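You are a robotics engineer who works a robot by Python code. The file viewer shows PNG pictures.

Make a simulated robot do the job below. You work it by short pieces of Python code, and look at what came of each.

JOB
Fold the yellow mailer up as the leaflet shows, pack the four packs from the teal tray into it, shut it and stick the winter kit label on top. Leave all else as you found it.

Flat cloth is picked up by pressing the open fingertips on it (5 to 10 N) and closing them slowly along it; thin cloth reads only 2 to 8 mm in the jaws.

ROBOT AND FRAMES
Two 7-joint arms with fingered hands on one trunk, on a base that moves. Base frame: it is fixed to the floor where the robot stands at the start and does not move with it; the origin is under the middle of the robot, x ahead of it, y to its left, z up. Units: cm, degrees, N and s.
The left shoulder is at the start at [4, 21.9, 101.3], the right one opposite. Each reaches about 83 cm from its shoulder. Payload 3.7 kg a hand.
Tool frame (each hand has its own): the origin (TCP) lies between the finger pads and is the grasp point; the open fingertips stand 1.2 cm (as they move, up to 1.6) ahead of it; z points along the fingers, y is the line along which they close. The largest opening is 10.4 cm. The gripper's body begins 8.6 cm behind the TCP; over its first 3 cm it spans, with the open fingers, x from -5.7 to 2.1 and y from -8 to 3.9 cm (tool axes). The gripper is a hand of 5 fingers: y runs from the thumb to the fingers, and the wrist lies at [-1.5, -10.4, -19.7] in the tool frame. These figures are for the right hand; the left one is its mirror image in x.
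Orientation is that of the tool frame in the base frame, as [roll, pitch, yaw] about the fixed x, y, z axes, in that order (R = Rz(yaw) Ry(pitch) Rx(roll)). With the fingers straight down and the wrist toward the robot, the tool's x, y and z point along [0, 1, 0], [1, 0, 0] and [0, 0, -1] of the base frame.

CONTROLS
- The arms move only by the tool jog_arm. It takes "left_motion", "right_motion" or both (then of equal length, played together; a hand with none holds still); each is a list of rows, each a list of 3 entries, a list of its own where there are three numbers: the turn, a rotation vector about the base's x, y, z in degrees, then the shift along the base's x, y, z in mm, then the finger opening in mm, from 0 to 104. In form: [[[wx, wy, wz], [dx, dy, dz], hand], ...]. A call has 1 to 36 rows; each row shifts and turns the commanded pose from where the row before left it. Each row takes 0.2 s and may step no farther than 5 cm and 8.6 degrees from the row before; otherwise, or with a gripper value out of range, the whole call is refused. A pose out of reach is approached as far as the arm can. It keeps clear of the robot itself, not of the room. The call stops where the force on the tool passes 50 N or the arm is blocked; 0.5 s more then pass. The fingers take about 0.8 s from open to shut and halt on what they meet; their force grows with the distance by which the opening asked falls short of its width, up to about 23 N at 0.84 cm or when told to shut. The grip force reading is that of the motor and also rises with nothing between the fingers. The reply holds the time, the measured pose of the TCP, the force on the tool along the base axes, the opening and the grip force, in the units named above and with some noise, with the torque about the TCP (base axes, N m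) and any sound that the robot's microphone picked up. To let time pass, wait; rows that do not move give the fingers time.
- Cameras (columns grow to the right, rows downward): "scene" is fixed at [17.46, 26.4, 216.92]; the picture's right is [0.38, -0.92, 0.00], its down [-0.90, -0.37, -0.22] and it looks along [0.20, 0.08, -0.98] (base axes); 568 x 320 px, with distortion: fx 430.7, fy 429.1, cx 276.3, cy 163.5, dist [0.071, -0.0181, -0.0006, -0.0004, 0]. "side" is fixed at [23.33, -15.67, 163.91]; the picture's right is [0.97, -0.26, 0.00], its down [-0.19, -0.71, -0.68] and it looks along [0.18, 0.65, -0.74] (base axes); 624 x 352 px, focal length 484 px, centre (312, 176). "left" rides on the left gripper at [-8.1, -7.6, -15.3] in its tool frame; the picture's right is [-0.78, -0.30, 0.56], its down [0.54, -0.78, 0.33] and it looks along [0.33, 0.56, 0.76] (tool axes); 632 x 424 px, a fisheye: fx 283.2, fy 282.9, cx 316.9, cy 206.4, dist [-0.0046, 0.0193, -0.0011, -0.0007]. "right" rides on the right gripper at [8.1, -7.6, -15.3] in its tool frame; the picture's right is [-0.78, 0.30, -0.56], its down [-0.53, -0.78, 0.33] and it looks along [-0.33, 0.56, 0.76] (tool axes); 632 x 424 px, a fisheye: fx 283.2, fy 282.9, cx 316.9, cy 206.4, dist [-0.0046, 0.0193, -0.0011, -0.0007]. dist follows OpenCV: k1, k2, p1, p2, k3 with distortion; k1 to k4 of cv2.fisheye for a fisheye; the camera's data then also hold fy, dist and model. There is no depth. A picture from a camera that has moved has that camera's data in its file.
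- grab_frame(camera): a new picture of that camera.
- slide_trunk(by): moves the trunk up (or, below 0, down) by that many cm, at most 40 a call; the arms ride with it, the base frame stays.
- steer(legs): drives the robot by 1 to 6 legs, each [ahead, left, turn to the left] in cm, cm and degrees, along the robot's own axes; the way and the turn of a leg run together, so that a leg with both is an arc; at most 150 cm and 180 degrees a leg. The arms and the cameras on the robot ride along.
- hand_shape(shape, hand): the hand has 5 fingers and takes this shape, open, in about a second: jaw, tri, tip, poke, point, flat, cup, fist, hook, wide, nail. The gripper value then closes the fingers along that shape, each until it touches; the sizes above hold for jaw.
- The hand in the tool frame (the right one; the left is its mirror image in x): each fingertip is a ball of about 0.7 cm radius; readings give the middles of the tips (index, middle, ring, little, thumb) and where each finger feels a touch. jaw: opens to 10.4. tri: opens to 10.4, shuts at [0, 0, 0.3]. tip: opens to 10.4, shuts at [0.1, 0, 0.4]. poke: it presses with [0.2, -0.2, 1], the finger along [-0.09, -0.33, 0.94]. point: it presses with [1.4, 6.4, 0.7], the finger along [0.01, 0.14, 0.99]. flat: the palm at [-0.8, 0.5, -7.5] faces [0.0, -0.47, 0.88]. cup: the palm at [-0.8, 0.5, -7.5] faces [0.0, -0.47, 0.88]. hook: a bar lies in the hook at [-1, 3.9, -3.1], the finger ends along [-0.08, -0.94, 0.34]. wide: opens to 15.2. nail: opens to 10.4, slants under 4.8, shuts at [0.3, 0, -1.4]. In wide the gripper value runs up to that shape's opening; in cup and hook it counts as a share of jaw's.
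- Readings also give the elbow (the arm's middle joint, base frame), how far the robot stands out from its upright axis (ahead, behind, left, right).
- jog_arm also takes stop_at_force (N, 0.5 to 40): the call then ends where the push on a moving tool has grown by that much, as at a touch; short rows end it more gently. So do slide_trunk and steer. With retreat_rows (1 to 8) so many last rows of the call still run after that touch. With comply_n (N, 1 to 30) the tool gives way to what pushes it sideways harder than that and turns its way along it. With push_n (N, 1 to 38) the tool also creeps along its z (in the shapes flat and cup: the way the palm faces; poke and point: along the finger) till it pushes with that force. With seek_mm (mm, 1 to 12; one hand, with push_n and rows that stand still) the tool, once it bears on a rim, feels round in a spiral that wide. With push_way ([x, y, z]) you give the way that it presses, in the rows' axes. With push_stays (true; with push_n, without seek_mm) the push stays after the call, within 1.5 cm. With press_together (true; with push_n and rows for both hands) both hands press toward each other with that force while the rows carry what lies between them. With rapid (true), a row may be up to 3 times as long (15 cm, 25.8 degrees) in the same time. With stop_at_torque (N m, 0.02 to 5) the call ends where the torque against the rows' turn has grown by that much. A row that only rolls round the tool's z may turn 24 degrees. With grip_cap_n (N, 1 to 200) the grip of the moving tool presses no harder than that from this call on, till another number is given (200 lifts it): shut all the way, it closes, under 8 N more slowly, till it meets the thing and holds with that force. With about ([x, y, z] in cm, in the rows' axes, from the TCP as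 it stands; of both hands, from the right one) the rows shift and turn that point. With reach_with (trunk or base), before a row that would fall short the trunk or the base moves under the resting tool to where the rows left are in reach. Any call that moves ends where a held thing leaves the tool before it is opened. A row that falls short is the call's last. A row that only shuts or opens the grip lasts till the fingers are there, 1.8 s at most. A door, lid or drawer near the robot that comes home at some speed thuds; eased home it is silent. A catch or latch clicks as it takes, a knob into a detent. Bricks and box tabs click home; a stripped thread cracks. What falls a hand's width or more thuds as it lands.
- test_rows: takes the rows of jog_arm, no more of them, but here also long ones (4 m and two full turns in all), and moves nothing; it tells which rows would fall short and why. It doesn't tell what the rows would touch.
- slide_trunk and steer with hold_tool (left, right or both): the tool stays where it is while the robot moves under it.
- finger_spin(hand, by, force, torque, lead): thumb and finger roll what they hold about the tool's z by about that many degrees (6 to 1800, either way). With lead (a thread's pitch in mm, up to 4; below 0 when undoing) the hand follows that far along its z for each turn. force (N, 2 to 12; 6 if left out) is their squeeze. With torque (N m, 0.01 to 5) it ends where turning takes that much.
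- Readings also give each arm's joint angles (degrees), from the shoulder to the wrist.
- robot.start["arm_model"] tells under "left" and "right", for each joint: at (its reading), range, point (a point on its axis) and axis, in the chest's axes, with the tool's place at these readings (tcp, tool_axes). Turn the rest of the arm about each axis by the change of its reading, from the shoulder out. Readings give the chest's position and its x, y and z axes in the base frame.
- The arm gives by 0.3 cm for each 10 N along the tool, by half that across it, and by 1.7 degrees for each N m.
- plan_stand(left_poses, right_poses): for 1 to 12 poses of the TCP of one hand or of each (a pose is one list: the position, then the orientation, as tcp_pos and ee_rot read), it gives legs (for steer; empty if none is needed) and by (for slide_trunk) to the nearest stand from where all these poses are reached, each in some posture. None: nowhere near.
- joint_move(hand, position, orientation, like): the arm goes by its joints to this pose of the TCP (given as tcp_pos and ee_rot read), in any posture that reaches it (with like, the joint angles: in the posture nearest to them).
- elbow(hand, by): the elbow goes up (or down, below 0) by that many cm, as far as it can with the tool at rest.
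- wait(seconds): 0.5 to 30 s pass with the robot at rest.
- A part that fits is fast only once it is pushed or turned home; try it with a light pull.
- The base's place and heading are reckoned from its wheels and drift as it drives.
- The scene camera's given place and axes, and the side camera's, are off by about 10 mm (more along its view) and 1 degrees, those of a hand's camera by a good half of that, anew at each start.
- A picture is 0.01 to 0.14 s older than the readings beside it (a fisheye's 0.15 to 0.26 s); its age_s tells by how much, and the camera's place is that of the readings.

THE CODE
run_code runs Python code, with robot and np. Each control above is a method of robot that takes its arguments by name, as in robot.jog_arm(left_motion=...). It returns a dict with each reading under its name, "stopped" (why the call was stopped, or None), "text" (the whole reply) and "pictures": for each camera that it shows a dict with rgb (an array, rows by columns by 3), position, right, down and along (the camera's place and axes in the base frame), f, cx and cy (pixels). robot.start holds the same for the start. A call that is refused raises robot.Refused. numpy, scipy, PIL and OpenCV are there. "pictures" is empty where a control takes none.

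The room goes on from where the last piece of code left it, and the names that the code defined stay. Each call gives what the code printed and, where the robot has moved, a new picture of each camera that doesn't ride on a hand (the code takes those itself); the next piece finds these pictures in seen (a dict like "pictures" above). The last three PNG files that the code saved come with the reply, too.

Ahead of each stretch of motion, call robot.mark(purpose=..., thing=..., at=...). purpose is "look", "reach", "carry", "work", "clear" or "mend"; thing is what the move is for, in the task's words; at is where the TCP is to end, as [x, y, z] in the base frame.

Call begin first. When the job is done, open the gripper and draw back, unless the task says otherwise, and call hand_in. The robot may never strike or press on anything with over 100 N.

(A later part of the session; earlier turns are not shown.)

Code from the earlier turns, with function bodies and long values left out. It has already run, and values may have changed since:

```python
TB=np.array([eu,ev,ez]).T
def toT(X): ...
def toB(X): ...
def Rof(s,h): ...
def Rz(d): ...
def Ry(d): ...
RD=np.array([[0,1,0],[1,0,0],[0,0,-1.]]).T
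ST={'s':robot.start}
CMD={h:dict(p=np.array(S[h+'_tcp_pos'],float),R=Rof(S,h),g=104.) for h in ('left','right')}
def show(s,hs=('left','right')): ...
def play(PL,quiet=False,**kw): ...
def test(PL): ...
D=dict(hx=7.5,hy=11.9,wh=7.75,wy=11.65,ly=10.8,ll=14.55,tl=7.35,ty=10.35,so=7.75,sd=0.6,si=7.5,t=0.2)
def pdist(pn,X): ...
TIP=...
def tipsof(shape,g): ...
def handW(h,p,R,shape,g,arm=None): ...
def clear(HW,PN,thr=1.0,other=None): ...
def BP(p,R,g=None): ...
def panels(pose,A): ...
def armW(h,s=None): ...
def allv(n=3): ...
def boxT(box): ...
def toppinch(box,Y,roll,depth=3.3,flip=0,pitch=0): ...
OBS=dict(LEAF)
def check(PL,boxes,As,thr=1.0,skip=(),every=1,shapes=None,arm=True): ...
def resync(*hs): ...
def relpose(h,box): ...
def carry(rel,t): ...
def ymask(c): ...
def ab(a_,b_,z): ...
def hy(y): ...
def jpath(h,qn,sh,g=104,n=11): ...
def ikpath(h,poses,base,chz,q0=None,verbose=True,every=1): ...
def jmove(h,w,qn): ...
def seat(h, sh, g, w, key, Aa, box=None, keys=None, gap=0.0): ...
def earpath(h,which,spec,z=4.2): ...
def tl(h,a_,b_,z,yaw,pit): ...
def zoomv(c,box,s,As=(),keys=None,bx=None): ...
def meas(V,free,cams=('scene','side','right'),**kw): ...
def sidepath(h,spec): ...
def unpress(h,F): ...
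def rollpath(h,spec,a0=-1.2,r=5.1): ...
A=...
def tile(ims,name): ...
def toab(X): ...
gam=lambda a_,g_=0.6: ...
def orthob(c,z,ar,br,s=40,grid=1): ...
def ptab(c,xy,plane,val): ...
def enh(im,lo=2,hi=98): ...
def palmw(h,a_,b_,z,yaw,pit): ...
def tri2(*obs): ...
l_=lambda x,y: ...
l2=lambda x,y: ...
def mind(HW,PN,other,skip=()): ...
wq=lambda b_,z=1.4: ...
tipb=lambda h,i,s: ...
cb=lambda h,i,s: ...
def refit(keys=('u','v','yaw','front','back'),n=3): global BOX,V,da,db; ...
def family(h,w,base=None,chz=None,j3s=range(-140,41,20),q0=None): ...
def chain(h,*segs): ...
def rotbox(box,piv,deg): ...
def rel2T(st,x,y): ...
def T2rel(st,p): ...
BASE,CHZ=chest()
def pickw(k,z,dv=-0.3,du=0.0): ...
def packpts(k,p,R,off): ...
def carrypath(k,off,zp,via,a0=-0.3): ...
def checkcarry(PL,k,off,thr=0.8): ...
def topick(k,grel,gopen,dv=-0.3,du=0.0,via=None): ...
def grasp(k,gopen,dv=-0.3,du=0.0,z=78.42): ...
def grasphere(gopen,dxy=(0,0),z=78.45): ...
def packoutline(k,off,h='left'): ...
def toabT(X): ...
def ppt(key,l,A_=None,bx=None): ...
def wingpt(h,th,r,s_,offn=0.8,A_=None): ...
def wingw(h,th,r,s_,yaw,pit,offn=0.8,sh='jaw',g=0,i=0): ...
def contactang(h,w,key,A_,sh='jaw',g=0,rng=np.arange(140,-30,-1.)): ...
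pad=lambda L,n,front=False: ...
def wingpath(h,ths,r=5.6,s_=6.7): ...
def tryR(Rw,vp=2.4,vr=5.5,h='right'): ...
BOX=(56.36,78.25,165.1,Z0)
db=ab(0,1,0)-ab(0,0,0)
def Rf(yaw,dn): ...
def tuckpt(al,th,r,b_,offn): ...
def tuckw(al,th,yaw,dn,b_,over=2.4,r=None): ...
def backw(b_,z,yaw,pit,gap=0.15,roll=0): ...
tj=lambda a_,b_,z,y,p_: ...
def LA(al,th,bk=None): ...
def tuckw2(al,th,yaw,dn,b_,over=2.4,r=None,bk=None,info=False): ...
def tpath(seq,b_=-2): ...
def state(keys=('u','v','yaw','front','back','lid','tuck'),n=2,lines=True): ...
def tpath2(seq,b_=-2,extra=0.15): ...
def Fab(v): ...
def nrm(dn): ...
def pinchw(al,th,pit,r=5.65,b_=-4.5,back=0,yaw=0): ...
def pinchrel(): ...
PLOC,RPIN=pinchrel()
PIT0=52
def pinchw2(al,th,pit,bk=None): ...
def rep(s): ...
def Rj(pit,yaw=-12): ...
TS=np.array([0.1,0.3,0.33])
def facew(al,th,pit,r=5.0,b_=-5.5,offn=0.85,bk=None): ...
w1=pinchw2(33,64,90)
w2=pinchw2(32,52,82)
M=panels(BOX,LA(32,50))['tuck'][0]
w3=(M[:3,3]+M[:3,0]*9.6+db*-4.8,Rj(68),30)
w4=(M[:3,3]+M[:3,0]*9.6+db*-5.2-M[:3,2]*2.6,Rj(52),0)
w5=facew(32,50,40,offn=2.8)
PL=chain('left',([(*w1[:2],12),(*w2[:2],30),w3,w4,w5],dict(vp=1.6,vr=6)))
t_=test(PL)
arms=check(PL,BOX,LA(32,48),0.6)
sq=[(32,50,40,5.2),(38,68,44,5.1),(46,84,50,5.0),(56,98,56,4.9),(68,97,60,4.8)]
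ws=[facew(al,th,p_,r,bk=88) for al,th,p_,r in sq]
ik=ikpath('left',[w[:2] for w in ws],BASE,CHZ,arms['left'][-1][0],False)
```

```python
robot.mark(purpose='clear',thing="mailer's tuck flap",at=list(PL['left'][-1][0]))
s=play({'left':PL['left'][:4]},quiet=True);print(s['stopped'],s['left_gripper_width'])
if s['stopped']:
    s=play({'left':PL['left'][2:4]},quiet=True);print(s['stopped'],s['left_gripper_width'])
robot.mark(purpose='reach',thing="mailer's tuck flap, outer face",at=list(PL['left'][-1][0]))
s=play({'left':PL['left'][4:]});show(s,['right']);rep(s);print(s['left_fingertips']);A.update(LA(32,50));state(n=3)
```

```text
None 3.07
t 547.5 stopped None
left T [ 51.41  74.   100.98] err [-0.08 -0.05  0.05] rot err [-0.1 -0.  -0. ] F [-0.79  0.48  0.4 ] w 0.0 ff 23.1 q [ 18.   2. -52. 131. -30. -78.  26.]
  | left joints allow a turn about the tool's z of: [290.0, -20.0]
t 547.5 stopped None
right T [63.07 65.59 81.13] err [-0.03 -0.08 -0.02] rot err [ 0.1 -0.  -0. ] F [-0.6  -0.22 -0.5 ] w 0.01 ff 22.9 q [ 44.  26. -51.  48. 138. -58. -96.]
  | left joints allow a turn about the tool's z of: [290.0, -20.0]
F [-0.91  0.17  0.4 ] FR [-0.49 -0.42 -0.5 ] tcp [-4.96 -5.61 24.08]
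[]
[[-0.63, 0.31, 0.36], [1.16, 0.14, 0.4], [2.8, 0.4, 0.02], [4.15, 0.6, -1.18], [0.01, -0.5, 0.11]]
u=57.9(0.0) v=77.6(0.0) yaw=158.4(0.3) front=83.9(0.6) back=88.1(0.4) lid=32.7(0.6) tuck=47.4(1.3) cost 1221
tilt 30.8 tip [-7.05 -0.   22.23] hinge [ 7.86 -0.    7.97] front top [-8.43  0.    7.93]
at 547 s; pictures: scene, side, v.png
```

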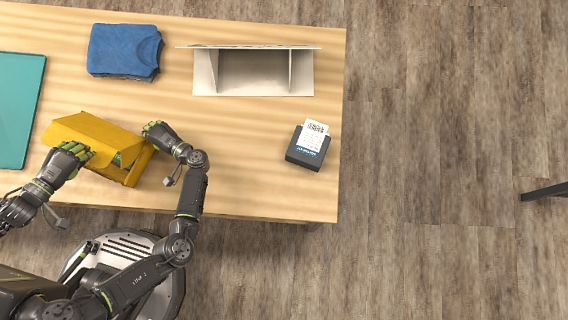

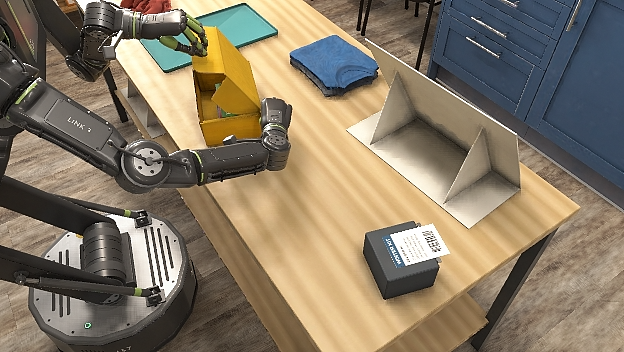

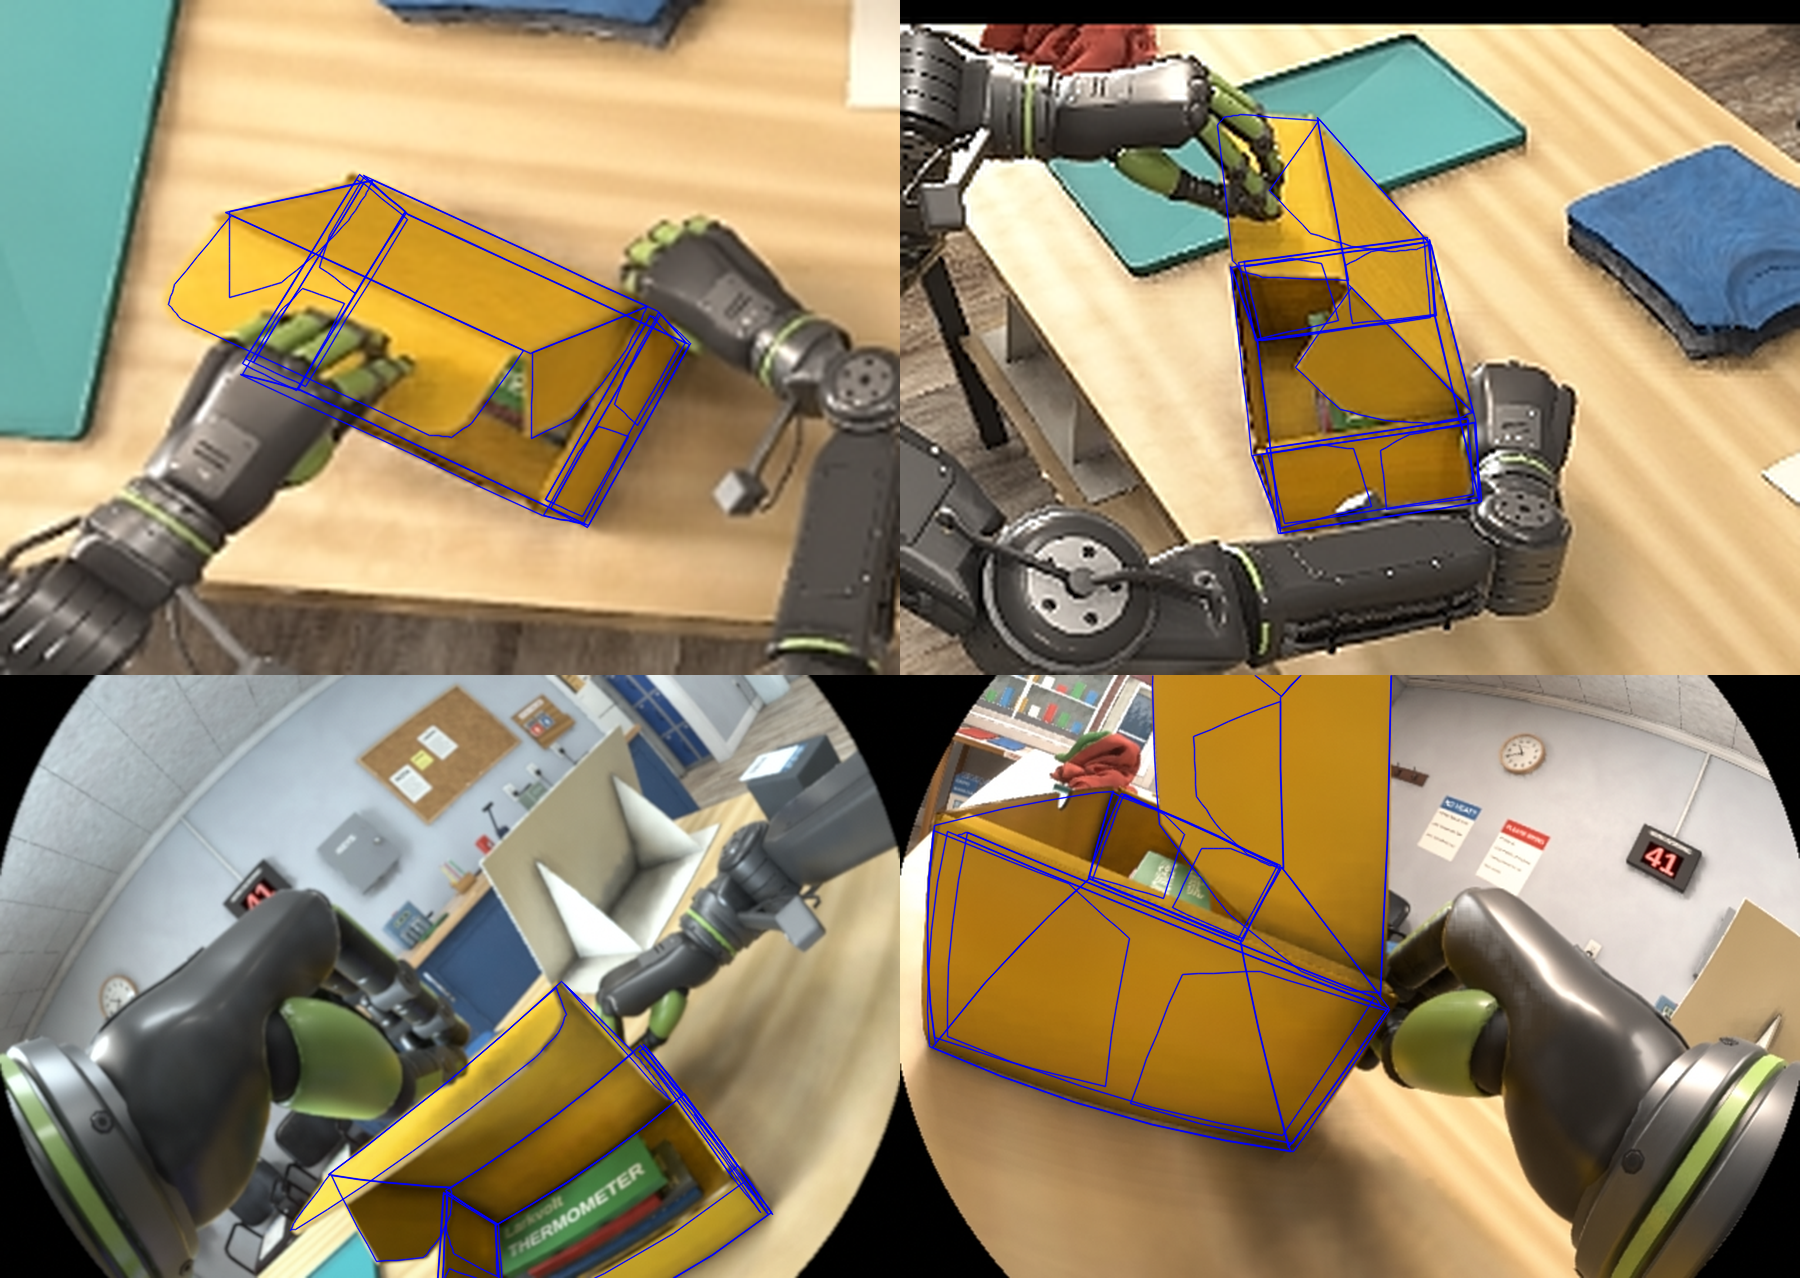

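```python
FT=np.array(ST['s']['left_fingertips'])
def facew(al,th,pit,r=4.6,b_=-5.5,bk=None,push=0.):
    M=panels(BOX,LA(al,th,bk))['tuck'][0];R=Rj(pit);n=-M[:3,2];h=min((R@(FT[i]-TS))@n for i in(0,1,2,4))
    return (M[:3,3]+M[:3,0]*r+db*b_+n*(0.78-h-push)-R@TS,R,0)
sq=[(31,47,40,4.7,0),(40,53,41,4.7,.05),(46,61,43,4.7,.15),(49,74,47,4.6,.3),(51,87,51,4.6,.4),(53,97,54,4.5,.5)]
W_=[facew(al,th,p_,r,bk=88,push=pu) for al,th,p_,r,pu in sq]
PL=chain('left',(W_,dict(vp=1.3,vr=5)));t_=test(PL);print(len(PL['left']),t_.split('\n')[0]);print([toabT(w[0]).round(1) for w in W_])
robot.mark(purpose='work',thing="mailer's lid and tuck flap",at=list(toB(facew(68,97,58)[0])))
if t_.startswith('every'):
    s=play(PL);show(s,['right']);rep(s);A.update(LA(53,95));state(n=3)
```

```text
11 every row is in reach
[array([-4.5, -5.5, 22.9]), array([-6.8, -5.5, 20.1]), array([-8. , -5.5, 17.6]), array([-7.9, -5.5, 15.6]), array([-7.5, -5.5, 14.1]), array([-7. , -5.5, 13.1])]
t 550.1 stopped None
left T [49.18 75.18 90.18] err [-0.25  0.18  0.19] rot err [ 0.2 -0.1 -0.2] F [-5.83  3.05  3.7 ] w 0.0 ff 22.8 q [  3.  16. -60. 118. -68. -50.  62.]
  | right_touch: [[1.44, 1.51, -3.42], -, -, -, -]
  | left joints allow a turn about the tool's z of: [270.0, -50.0]
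t 550.1 stopped None
right T [63.16 65.65 81.21] err [ 0.06 -0.02  0.06] rot err [ 0.1  0.1 -0.2] F [ 2.51 -2.23  0.6 ] w 0.01 ff 22.6 q [ 44.  25. -51.  46. 138. -58. -96.]
  | right_touch: [[1.44, 1.51, -3.42], -, -, -, -]
  | left joints allow a turn about the tool's z of: [270.0, -50.0]
F [-6.54  0.69  3.7 ] FR [ 3.16 -1.15  0.6 ] tcp [-7.25 -5.46 13.28]
[]
u=58.2(0.0) v=77.5(0.0) yaw=157.9(0.2) front=84.1(0.6) back=87.6(0.5) lid=59.4(0.6) tuck=97.7(0.9) cost 241
tilt 57.0 tip [-7.7  -0.    9.23] hinge [ 7.92 -0.    7.96] front top [-8.41  0.    7.93]
at 550 s; pictures: scene, side, v.png
```

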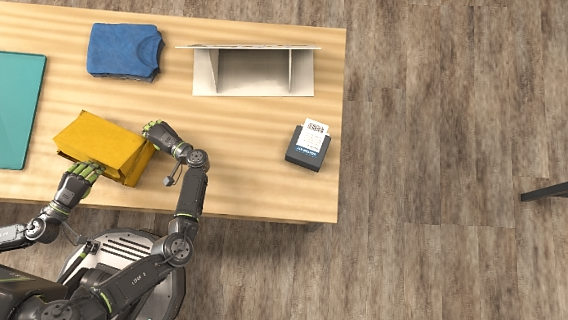

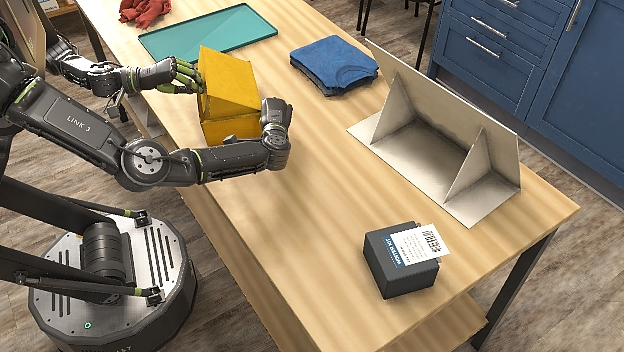

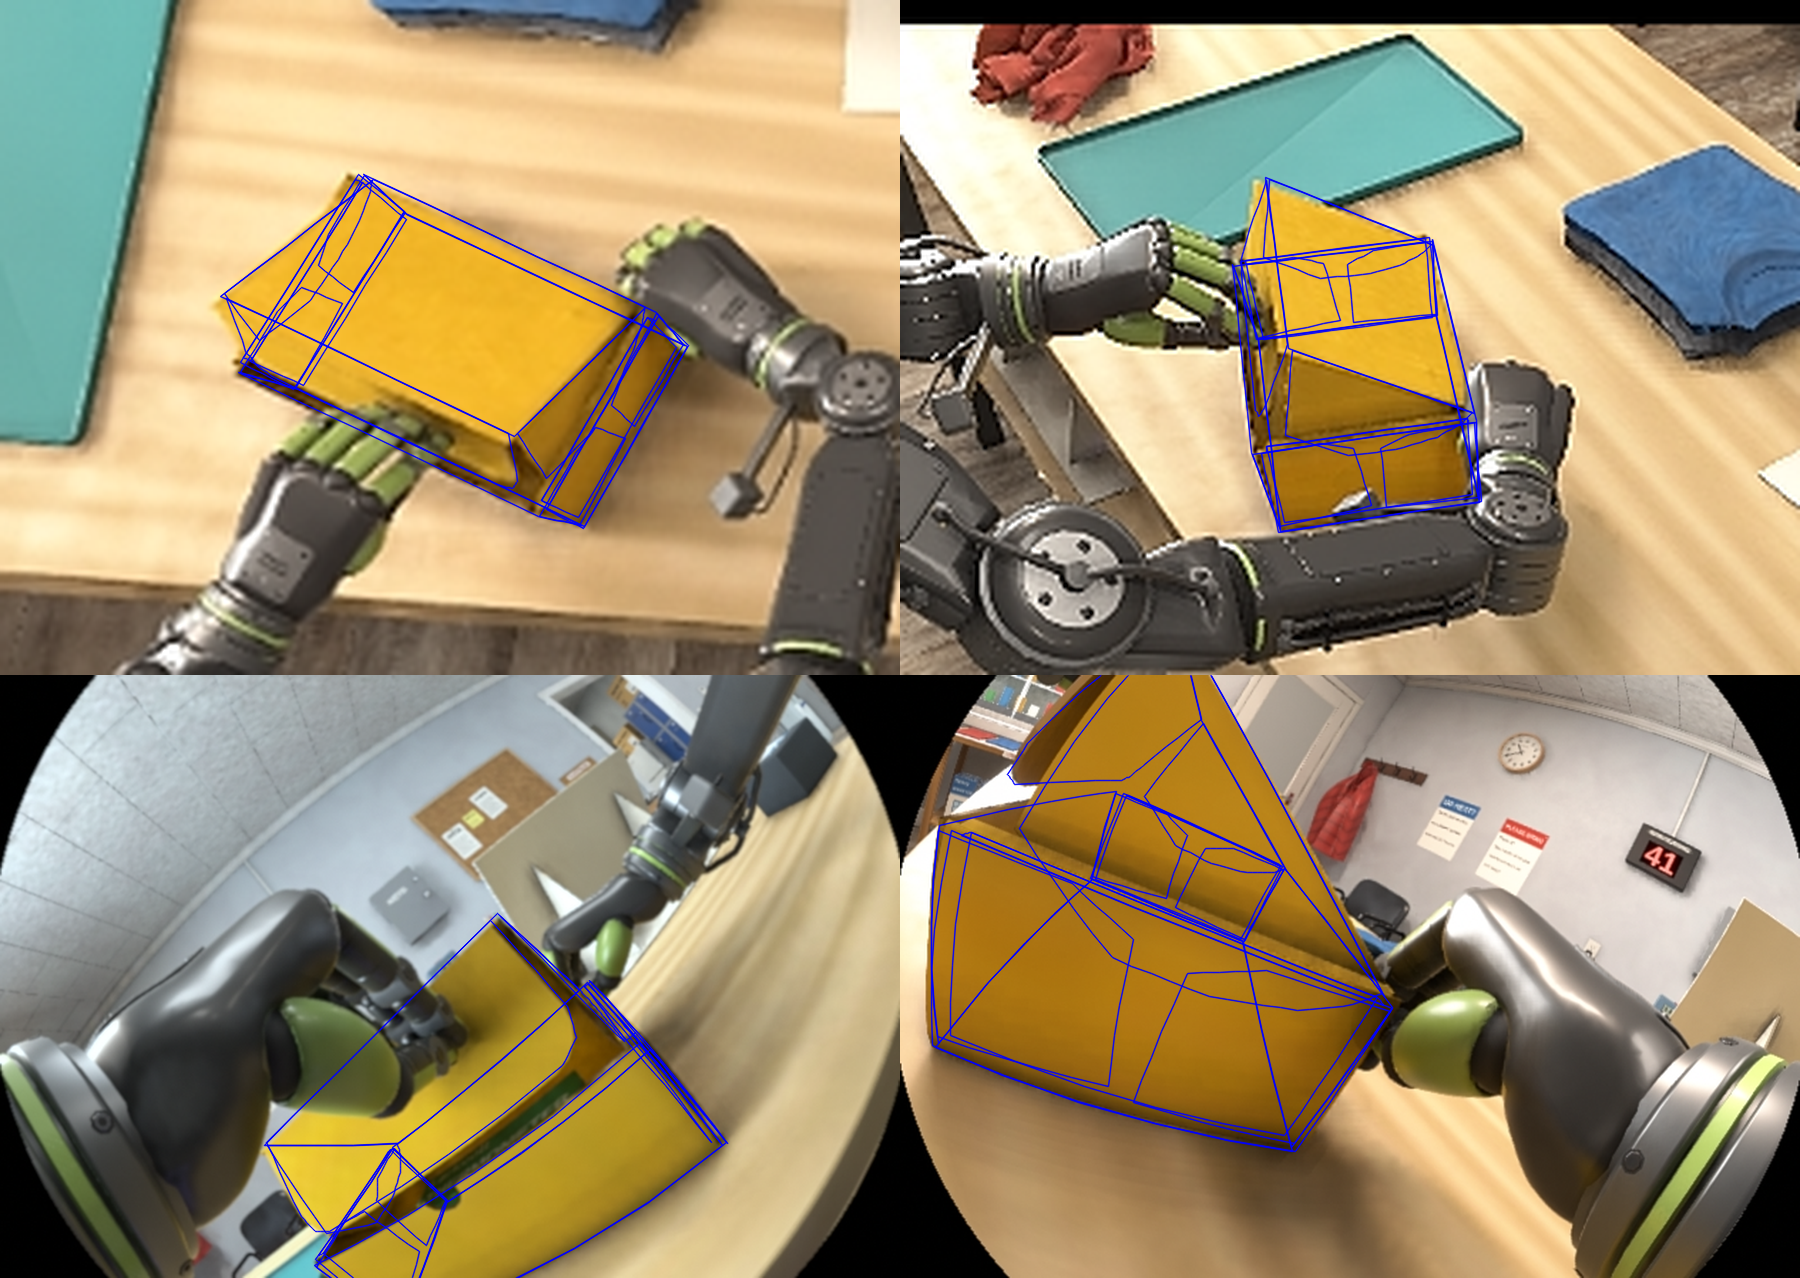

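```python
c=CMD['left'];H_=ppt('lid',[0,0,0]);q0=toab(c['p']);h0=toabT(H_);d=q0-h0;rad=np.hypot(d[0],d[2]);ang=np.degrees(np.arctan2(d[2],-d[0]));print(q0,rad,ang)
W_=[]
for an,dr,pit in((16,-.15,55),(12,-.2,56.5),(8.5,-.1,58),(5.9,0,58)):
    W_.append((ab(h0[0]-(rad+dr)*np.cos(np.radians(an)),q0[1],h0[2]+(rad+dr)*np.sin(np.radians(an))),Rj(pit),0))
print([toabT(w[0]).round(2) for w in W_])
PL=chain('left',(W_,dict(vp=0.8,vr=5)));t_=test(PL);print(len(PL['left']),t_.split('\n')[0])
if t_.startswith('every'):
    s=play(PL);show(s,['right']);rep(s);A.update(LA(70,96));state(n=3)
```

```text
[-7.24 -5.61 13.09] 16.007736788389277 18.689523591333128
[array([-7.32, -5.61, 12.33]), array([-7.54, -5.61, 11.25]), array([-7.81, -5.61, 10.31]), array([-8.  , -5.61,  9.61])]
6 every row is in reach
t 551.7 stopped None
left T [48.54 75.23 86.53] err [-0.19 -0.05  0.02] rot err [-0.3 -0.2 -0.2] F [-2.58  1.1   1.6 ] w 0.0 ff 23.1 q [  1.  18. -62. 110. -84. -48.  78.]
  | right_touch: [[1.53, 1.52, -3.38], -, -, -, -]
  | left joints allow a turn about the tool's z of: [260.0, -60.0]
t 551.7 stopped None
right T [63.19 65.64 81.21] err [ 0.09 -0.03  0.06] rot err [ 0.1  0.1 -0.2] F [ 3.32 -0.5  -0.1 ] w 0.01 ff 23.4 q [ 44.  25. -51.  47. 138. -58. -96.]
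  | right_touch: [[1.53, 1.52, -3.38], -, -, -, -]
  | left joints allow a turn about the tool's z of: [260.0, -60.0]
F [-2.81  0.05  1.6 ] FR [ 3.26  0.78 -0.1 ] tcp [-8.16 -5.73  9.63]
[]
u=58.2(0.0) v=77.5(0.0) yaw=158.1(0.2) front=84.9(0.6) back=86.6(0.6) lid=67.0(0.7) tuck=102.9(2.5) cost 105
tilt 63.6 tip [-6.94 -0.    7.26] hinge [ 8.07 -0.    7.96] front top [-8.31  0.    7.94]
at 552 s; pictures: scene, side, v.png
```

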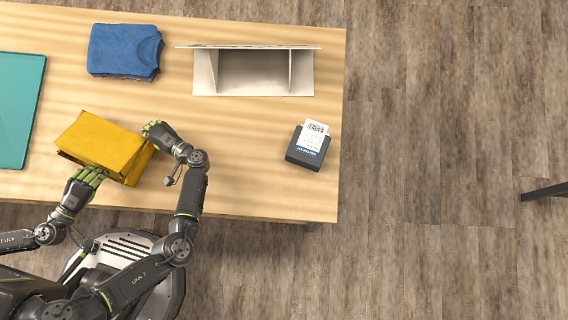

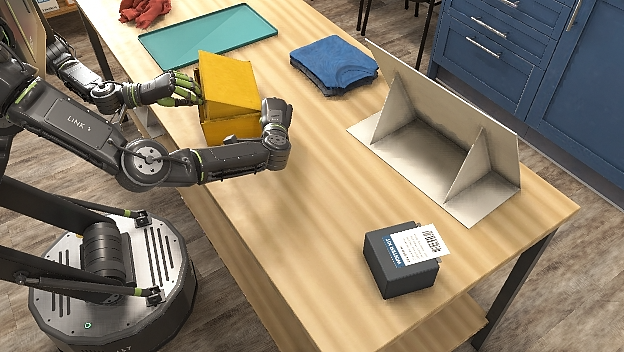

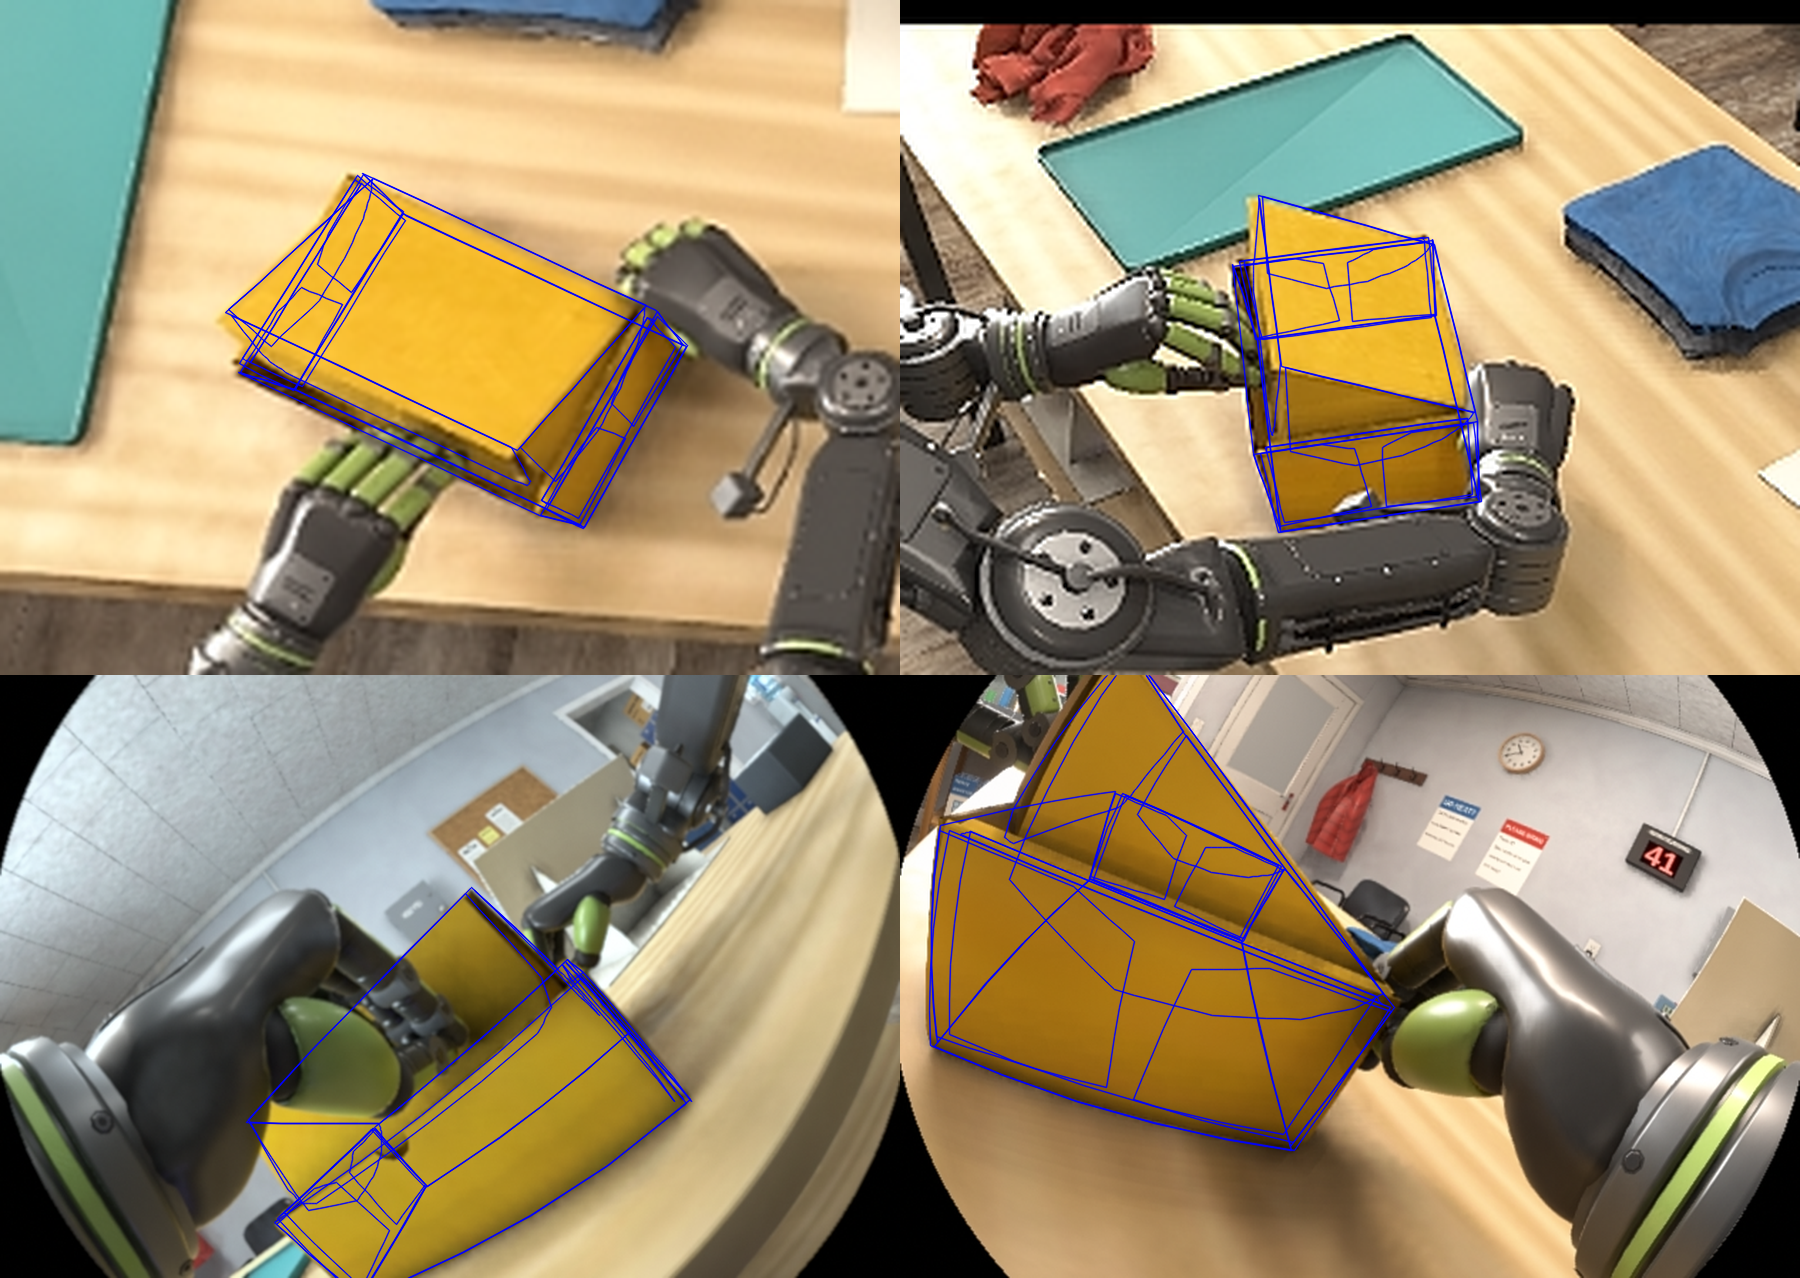

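```python
s=ST['s'];FT=np.array(s['left_fingertips']);print(FT,[tipb('left',i,s).round(2) for i in range(5)])
print(TIP['shut'],TIP['open'])
V=allv(3)
tile([zoomv(V['right'],(0,0,160,160),5,[A],['tuck','front']),zoomv(V['left'],(230,130,500,400),3)],'c.png')
```

```text
[[-0.62  0.31  0.39]
 [ 1.16  0.14  0.4 ]
 [ 2.8   0.4   0.02]
 [ 4.15  0.6  -1.18]
 [ 0.15 -0.09  0.11]] [array([-7.7 , -6.39,  9.58]), array([-7.57, -4.62,  9.74]), array([-7.57, -3.06, 10.43]), array([-8.34, -1.77, 11.46]), array([-8.06, -5.55,  9.52])]
[[ 0.6  0.7  0.4]
 [-1.1  0.7  0.4]
 [-2.7  0.8  0. ]
 [-4.2  1.  -1.2]
 [ 0.  -0.8  0.3]] [[ 0.6   5.85  0.28]
 [-1.1   5.9   0.42]
 [-2.8   5.95  0.  ]
 [-4.3   5.7  -1.9 ]
 [ 0.   -5.9   0.2 ]]
at 552 s; pictures: c.png
```

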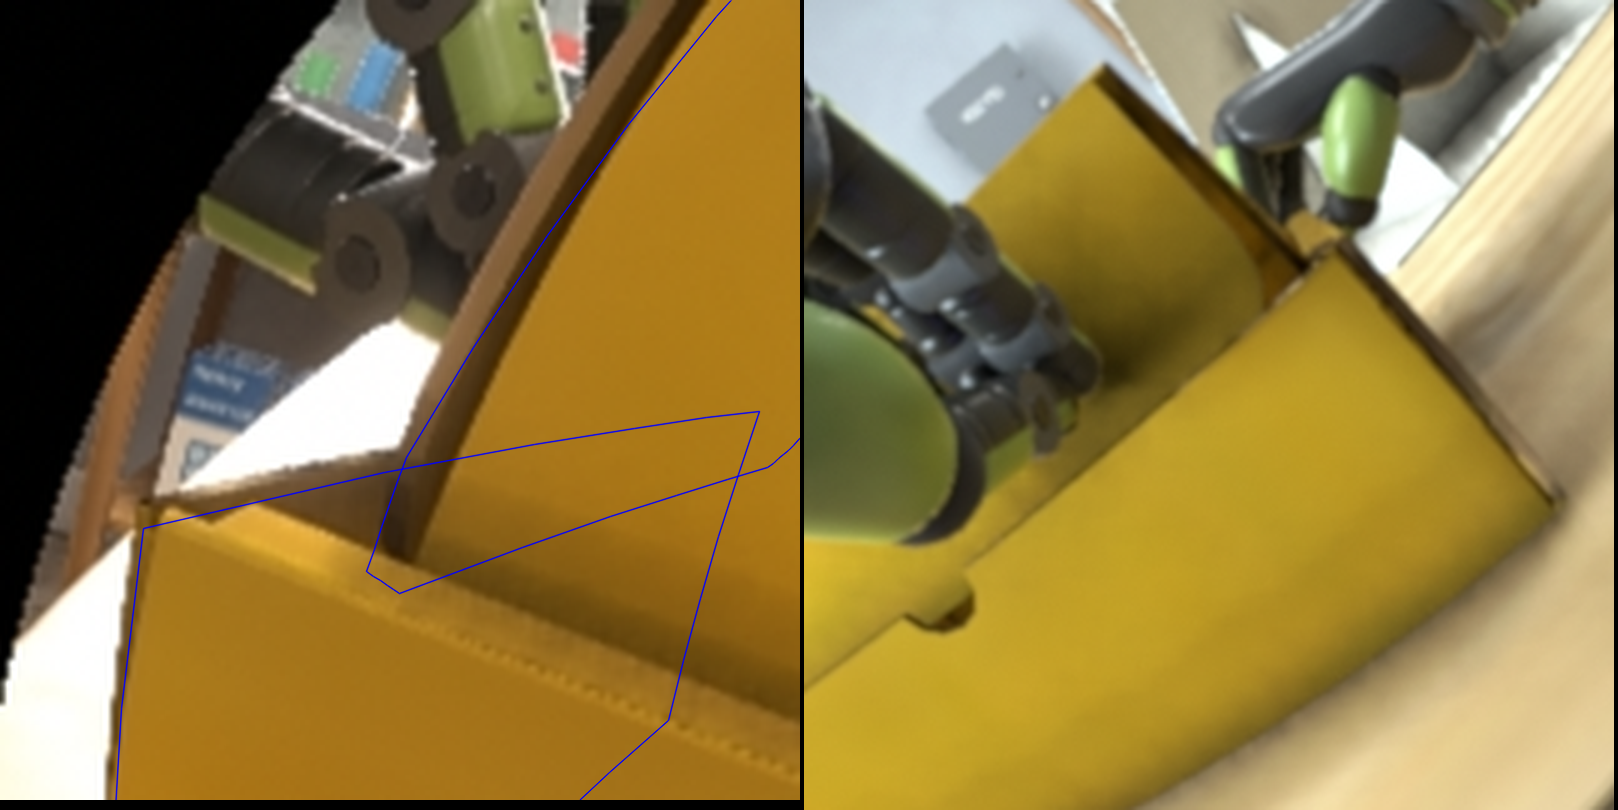

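```python
D['ll']=15.0;A.update(LA(65,98.5,86.6));print(toabT(ppt('tuck',[7.5,0,0])),toabT(ppt('tuck',[0,0,0])))
def jt(i,g): return tipsof('jaw',g)[i]*[-1,1,1]
def at_tip(tp,a_,z,pit,yaw,g,b_): R=Rj(pit,yaw);return (ab(a_,b_,z)-R@tp,R,g)
rows=[]
for pit,yaw,a_ in((64,-9,-7.57),(70,-6,-7.58),(76,-3,-7.6)): rows.append(at_tip(FT[1],a_,9.74,pit,yaw,0,-4.62))
Ta,Tz,Tb=-7.66,9.42,-5.6
rows.append(at_tip(FT[4]*.5+jt(4,5)*.5,Ta-.12,Tz+.08,80,-1,6,Tb))
gs=[6,14,24,35,46,56,64,66,66,66,66,62,56,50,45,42];ps=[81,81,81,80,80,79,77,73,68,63,58,54,50,46,42,38]
for i,(g,p_) in enumerate(zip(gs,ps)):
    gc=g if i==len(gs)-1 or gs[i+1]<=g else (g+gs[i+1])/2
    rows.append(at_tip(jt(4,g),Ta,Tz,p_,0,gc,Tb))
def alid(w,g):
    X,rr,N=handW('left',w[0],w[1],'jaw',g);m=np.array([not n.startswith('thumb') for n in N])
    for al in np.arange(92,40,-.5):
        if (pdist(panels(BOX,LA(al,98))['lid'],X[m])-rr[m]).min()<0: return al
ik=ikpath('left',[w[:2] for w in rows],BASE,CHZ,ST['s']['left_joint angles'],False)
for i,(w,k) in enumerate(zip(rows,ik)):
    g=0 if i<3 else (3 if i==3 else gs[i-4]);HW=handW('left',w[0],w[1],'jaw',g,k[2]);X,rr,N=HW;PN=panels(BOX,A);m=np.array([not n.startswith('thumb') for n in N])
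    print(i,w[2],toabT(w[0]).round(1),'mid',toabT(w[0]+w[1]@jt(1,g)).round(1),k[0].round(),'fing~tuck %.2f lid %.2f thumb~tuck %.2f front %.2f'%((pdist(PN['tuck'],X)-rr)[m].min(),(pdist(PN['lid'],X)-rr)[m].min(),(pdist(PN['tuck'],X)-rr)[~m].min(),(pdist(PN['front'],X)-rr).min()),alid(w,g) if i>11 else '',clear(HW,OBS,2.5))
PL={'left':[BP(*w) for w in rows]};print(test(PL))
```

```text
[-7.66 -0.    7.1 ] [-5.53  0.   14.3 ]
0 0 [-8.1 -5.7  9.6] mid [-7.3 -4.8 10.2] [  2.  17. -64. 104. -94. -53.  90.] fing~tuck -0.23 lid 2.11 thumb~tuck 0.15 front -0.00  []
1 0 [-8.  -5.8  9.6] mid [-7.4 -4.7 10.3] [   4.   16.  -67.   98. -103.  -60.  101.] fing~tuck -0.16 lid 2.41 thumb~tuck 0.04 front -0.08  []
2 0 [-8.  -5.8  9.6] mid [-7.5 -4.7 10.3] [   6.   15.  -70.   92. -109.  -66.  109.] fing~tuck -0.09 lid 2.68 thumb~tuck -0.05 front -0.16  []
3 6 [-7.9 -5.7 10.1] mid [-7.3 -4.6 10.9] [   7.   14.  -70.   88. -113.  -70.  114.] fing~tuck -0.04 lid 2.43 thumb~tuck -0.14 front -0.01  []
4 10.0 [-7.8 -5.6 10.5] mid [-7.2 -4.5 11.5] [   8.   13.  -70.   88. -113.  -71.  115.] fing~tuck 0.03 lid 2.12 thumb~tuck -0.14 front 0.19  []
5 19.0 [-7.7 -5.6 10.9] mid [-7.1 -4.5 12.3] [   8.   13.  -70.   89. -113.  -71.  115.] fing~tuck 0.12 lid 1.63 thumb~tuck -0.14 front 0.22  []
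6 29.5 [-7.6 -5.6 11.4] mid [-6.9 -4.5 13.2] [   8.   14.  -70.   90. -113.  -70.  114.] fing~tuck 0.24 lid 0.96 thumb~tuck -0.14 front 0.28  []
7 40.5 [-7.5 -5.6 11.9] mid [-6.7 -4.5 14.3] [   7.   14.  -70.   92. -111.  -69.  112.] fing~tuck 0.28 lid 0.33 thumb~tuck -0.14 front 0.38  []
8 51.0 [-7.4 -5.6 12.5] mid [-6.5 -4.5 15.4] [   7.   14.  -69.   93. -111.  -68.  111.] fing~tuck 0.61 lid 0.61 thumb~tuck -0.14 front 0.45  []
9 60.0 [-7.2 -5.6 12.9] mid [-6.2 -4.5 16.3] [   7.   14.  -69.   95. -109.  -67.  109.] fing~tuck 1.31 lid 1.31 thumb~tuck -0.14 front 0.53  []
10 65.0 [-7.  -5.6 13.3] mid [-5.7 -4.5 17. ] [   7.   14.  -68.   97. -107.  -65.  106.] fing~tuck 1.93 lid 1.93 thumb~tuck -0.14 front 0.61  []
11 66 [-6.7 -5.6 13.3] mid [-5.1 -4.5 17.1] [   6.   14.  -66.  101. -102.  -62.  102.] fing~tuck 1.97 lid 1.97 thumb~tuck -0.14 front 0.69  []
12 66 [-6.4 -5.6 13.3] mid [-4.5 -4.5 16.8] [  5.  14. -64. 104. -95. -58.  95.] fing~tuck 1.89 lid 1.89 thumb~tuck -0.14 front 0.73 57.5 []
13 66 [-6.  -5.6 13.1] mid [-3.9 -4.5 16.5] [  4.  13. -63. 107. -87. -57.  88.] fing~tuck 1.92 lid 1.88 thumb~tuck -0.14 front 0.77 57.5 []
14 66 [-5.7 -5.6 13. ] mid [-3.3 -4.5 16.1] [  4.  12. -61. 110. -79. -56.  80.] fing~tuck 2.07 lid 1.81 thumb~tuck -0.14 front 0.81 57.5 []
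15 62 [-5.6 -5.6 12.7] mid [-3.  -4.5 15.5] [  4.  12. -60. 112. -72. -56.  74.] fing~tuck 1.75 lid 1.33 thumb~tuck -0.14 front 0.82 59.0 []
16 56 [-5.6 -5.6 12.3] mid [-3.  -4.5 14.7] [  5.  11. -59. 113. -66. -58.  69.] fing~tuck 1.20 lid 0.64 thumb~tuck -0.14 front 0.82 62.0 []
17 50 [-5.6 -5.6 11.9] mid [-3.1 -4.5 14. ] [  5.  10. -59. 115. -60. -60.  64.] fing~tuck 0.72 lid -0.07 thumb~tuck -0.14 front 0.82 65.0 []
18 45 [-5.6 -5.6 11.6] mid [-3.1 -4.5 13.3] [  6.  10. -58. 116. -54. -62.  60.] fing~tuck 0.47 lid -0.70 thumb~tuck -0.14 front 0.82 68.0 []
19 42 [-5.6 -5.6 11.4] mid [-3.1 -4.5 12.8] [  7.   9. -57. 117. -48. -65.  55.] fing~tuck 0.51 lid -0.77 thumb~tuck -0.14 front 0.82 70.0 []
every row is in reach
left fingertips at the last pose, as now bent (base frame): [[24.8, 86.3, 88.3], [24.7, 88.0, 88.2], [24.7, 89.7, 88.6], [24.2, 91.1, 89.6], [24.3, 87.0, 88.2]]
at 552 s; pictures: scene, side
```

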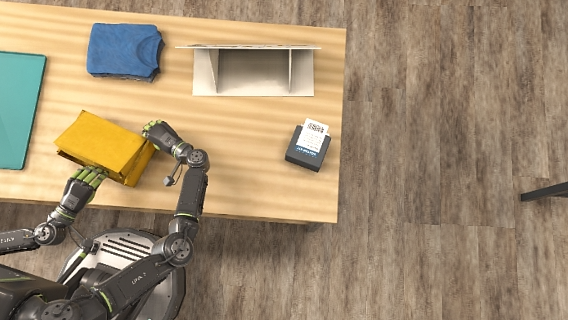

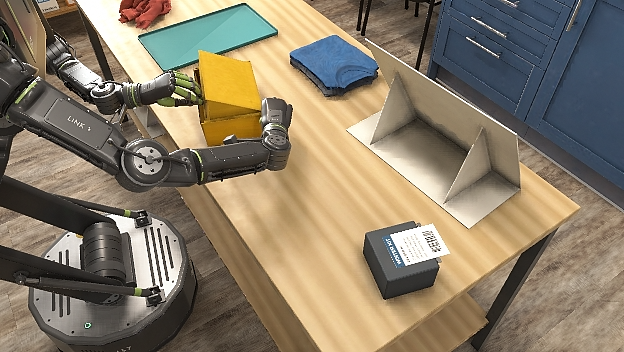

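```python
rows=rows[:4]
gs=[6,14,24,35,45,54,54,54,54,54,54];ps=[81,81,81,80,80,79,74,67,60,53,47]
for i,(g,p_) in enumerate(zip(gs,ps)):
    gc=g if i==len(gs)-1 or gs[i+1]<=g else (g+gs[i+1])/2
    rows.append(at_tip(jt(4,g),Ta+0.05,Tz,p_,0,gc,Tb))
PL={'left':[BP(*w) for w in rows]};t_=test(PL);print(t_.split('\n')[0])
if t_.startswith('every'):
    s=play(PL);show(s,['right']);rep(s);print([tipb('left',i,s).round(2) for i in range(5)]);state(n=3)
```

```text
every row is in reach
t 555.2 stopped None
left T [50.74 75.   90.18] err [-0.33  0.65  1.17] rot err [ 0.6 -2.4  1.1] F [-19.6   20.24  16.5 ] w 6.17 ff 11.0 q [ -1.   8. -54. 116. -67. -54.  62.]
  | left_touch: [[-0.57, 2.89, 0.49], [1.18, 3.06, 0.47], [3.2, 2.94, 0.55], -, [0.3, -4.18, -1.67]]
  | right_touch: [[1.3, 1.53, -3.34], -, -, -, -]
  | left joints allow a turn about the tool's z of: [320.0, -30.0]
t 555.2 stopped None
right T [63.57 64.86 81.3 ] err [ 0.47 -0.81  0.15] rot err [ 0.1  0.8 -1.1] F [ 21.19 -15.6   -4.7 ] w 0.01 ff 22.9 q [ 45.  25. -51.  44. 139. -59. -96.]
  | left_touch: [[-0.57, 2.89, 0.49], [1.18, 3.06, 0.47], [3.2, 2.94, 0.55], -, [0.3, -4.18, -1.67]]
  | right_touch: [[1.3, 1.53, -3.34], -, -, -, -]
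  | left joints allow a turn about the tool's z of: [320.0, -30.0]
F [-25.73  11.49  16.5 ] FR [25.47 -6.59 -4.7 ] tcp [-5.99 -5.12 13.28]
[array([-3.72, -5.67, 15.15]), array([-3.66, -3.92, 15.31]), array([-3.72, -1.89, 15.19]), array([-9.98, -4.87, 11.2 ])]
[array([-3.49, -5.76, 15.53]), array([-3.38, -3.97, 15.67]), array([-4.23, -2.21, 15.76]), array([-4.96, -0.86, 16.48]), array([-8.81, -4.78,  9.81])]
u=60.4(0.0) v=77.0(0.0) yaw=149.7(0.3) front=81.9(0.7) back=88.3(0.5) lid=61.9(0.6) tuck=61.7(1.0) cost 393
tilt 60.2 tip [-11.56   0.    11.44] hinge [7.83 0.   7.97] front top [-8.7   0.    7.89]
at 555 s; pictures: scene, side, v.png
```

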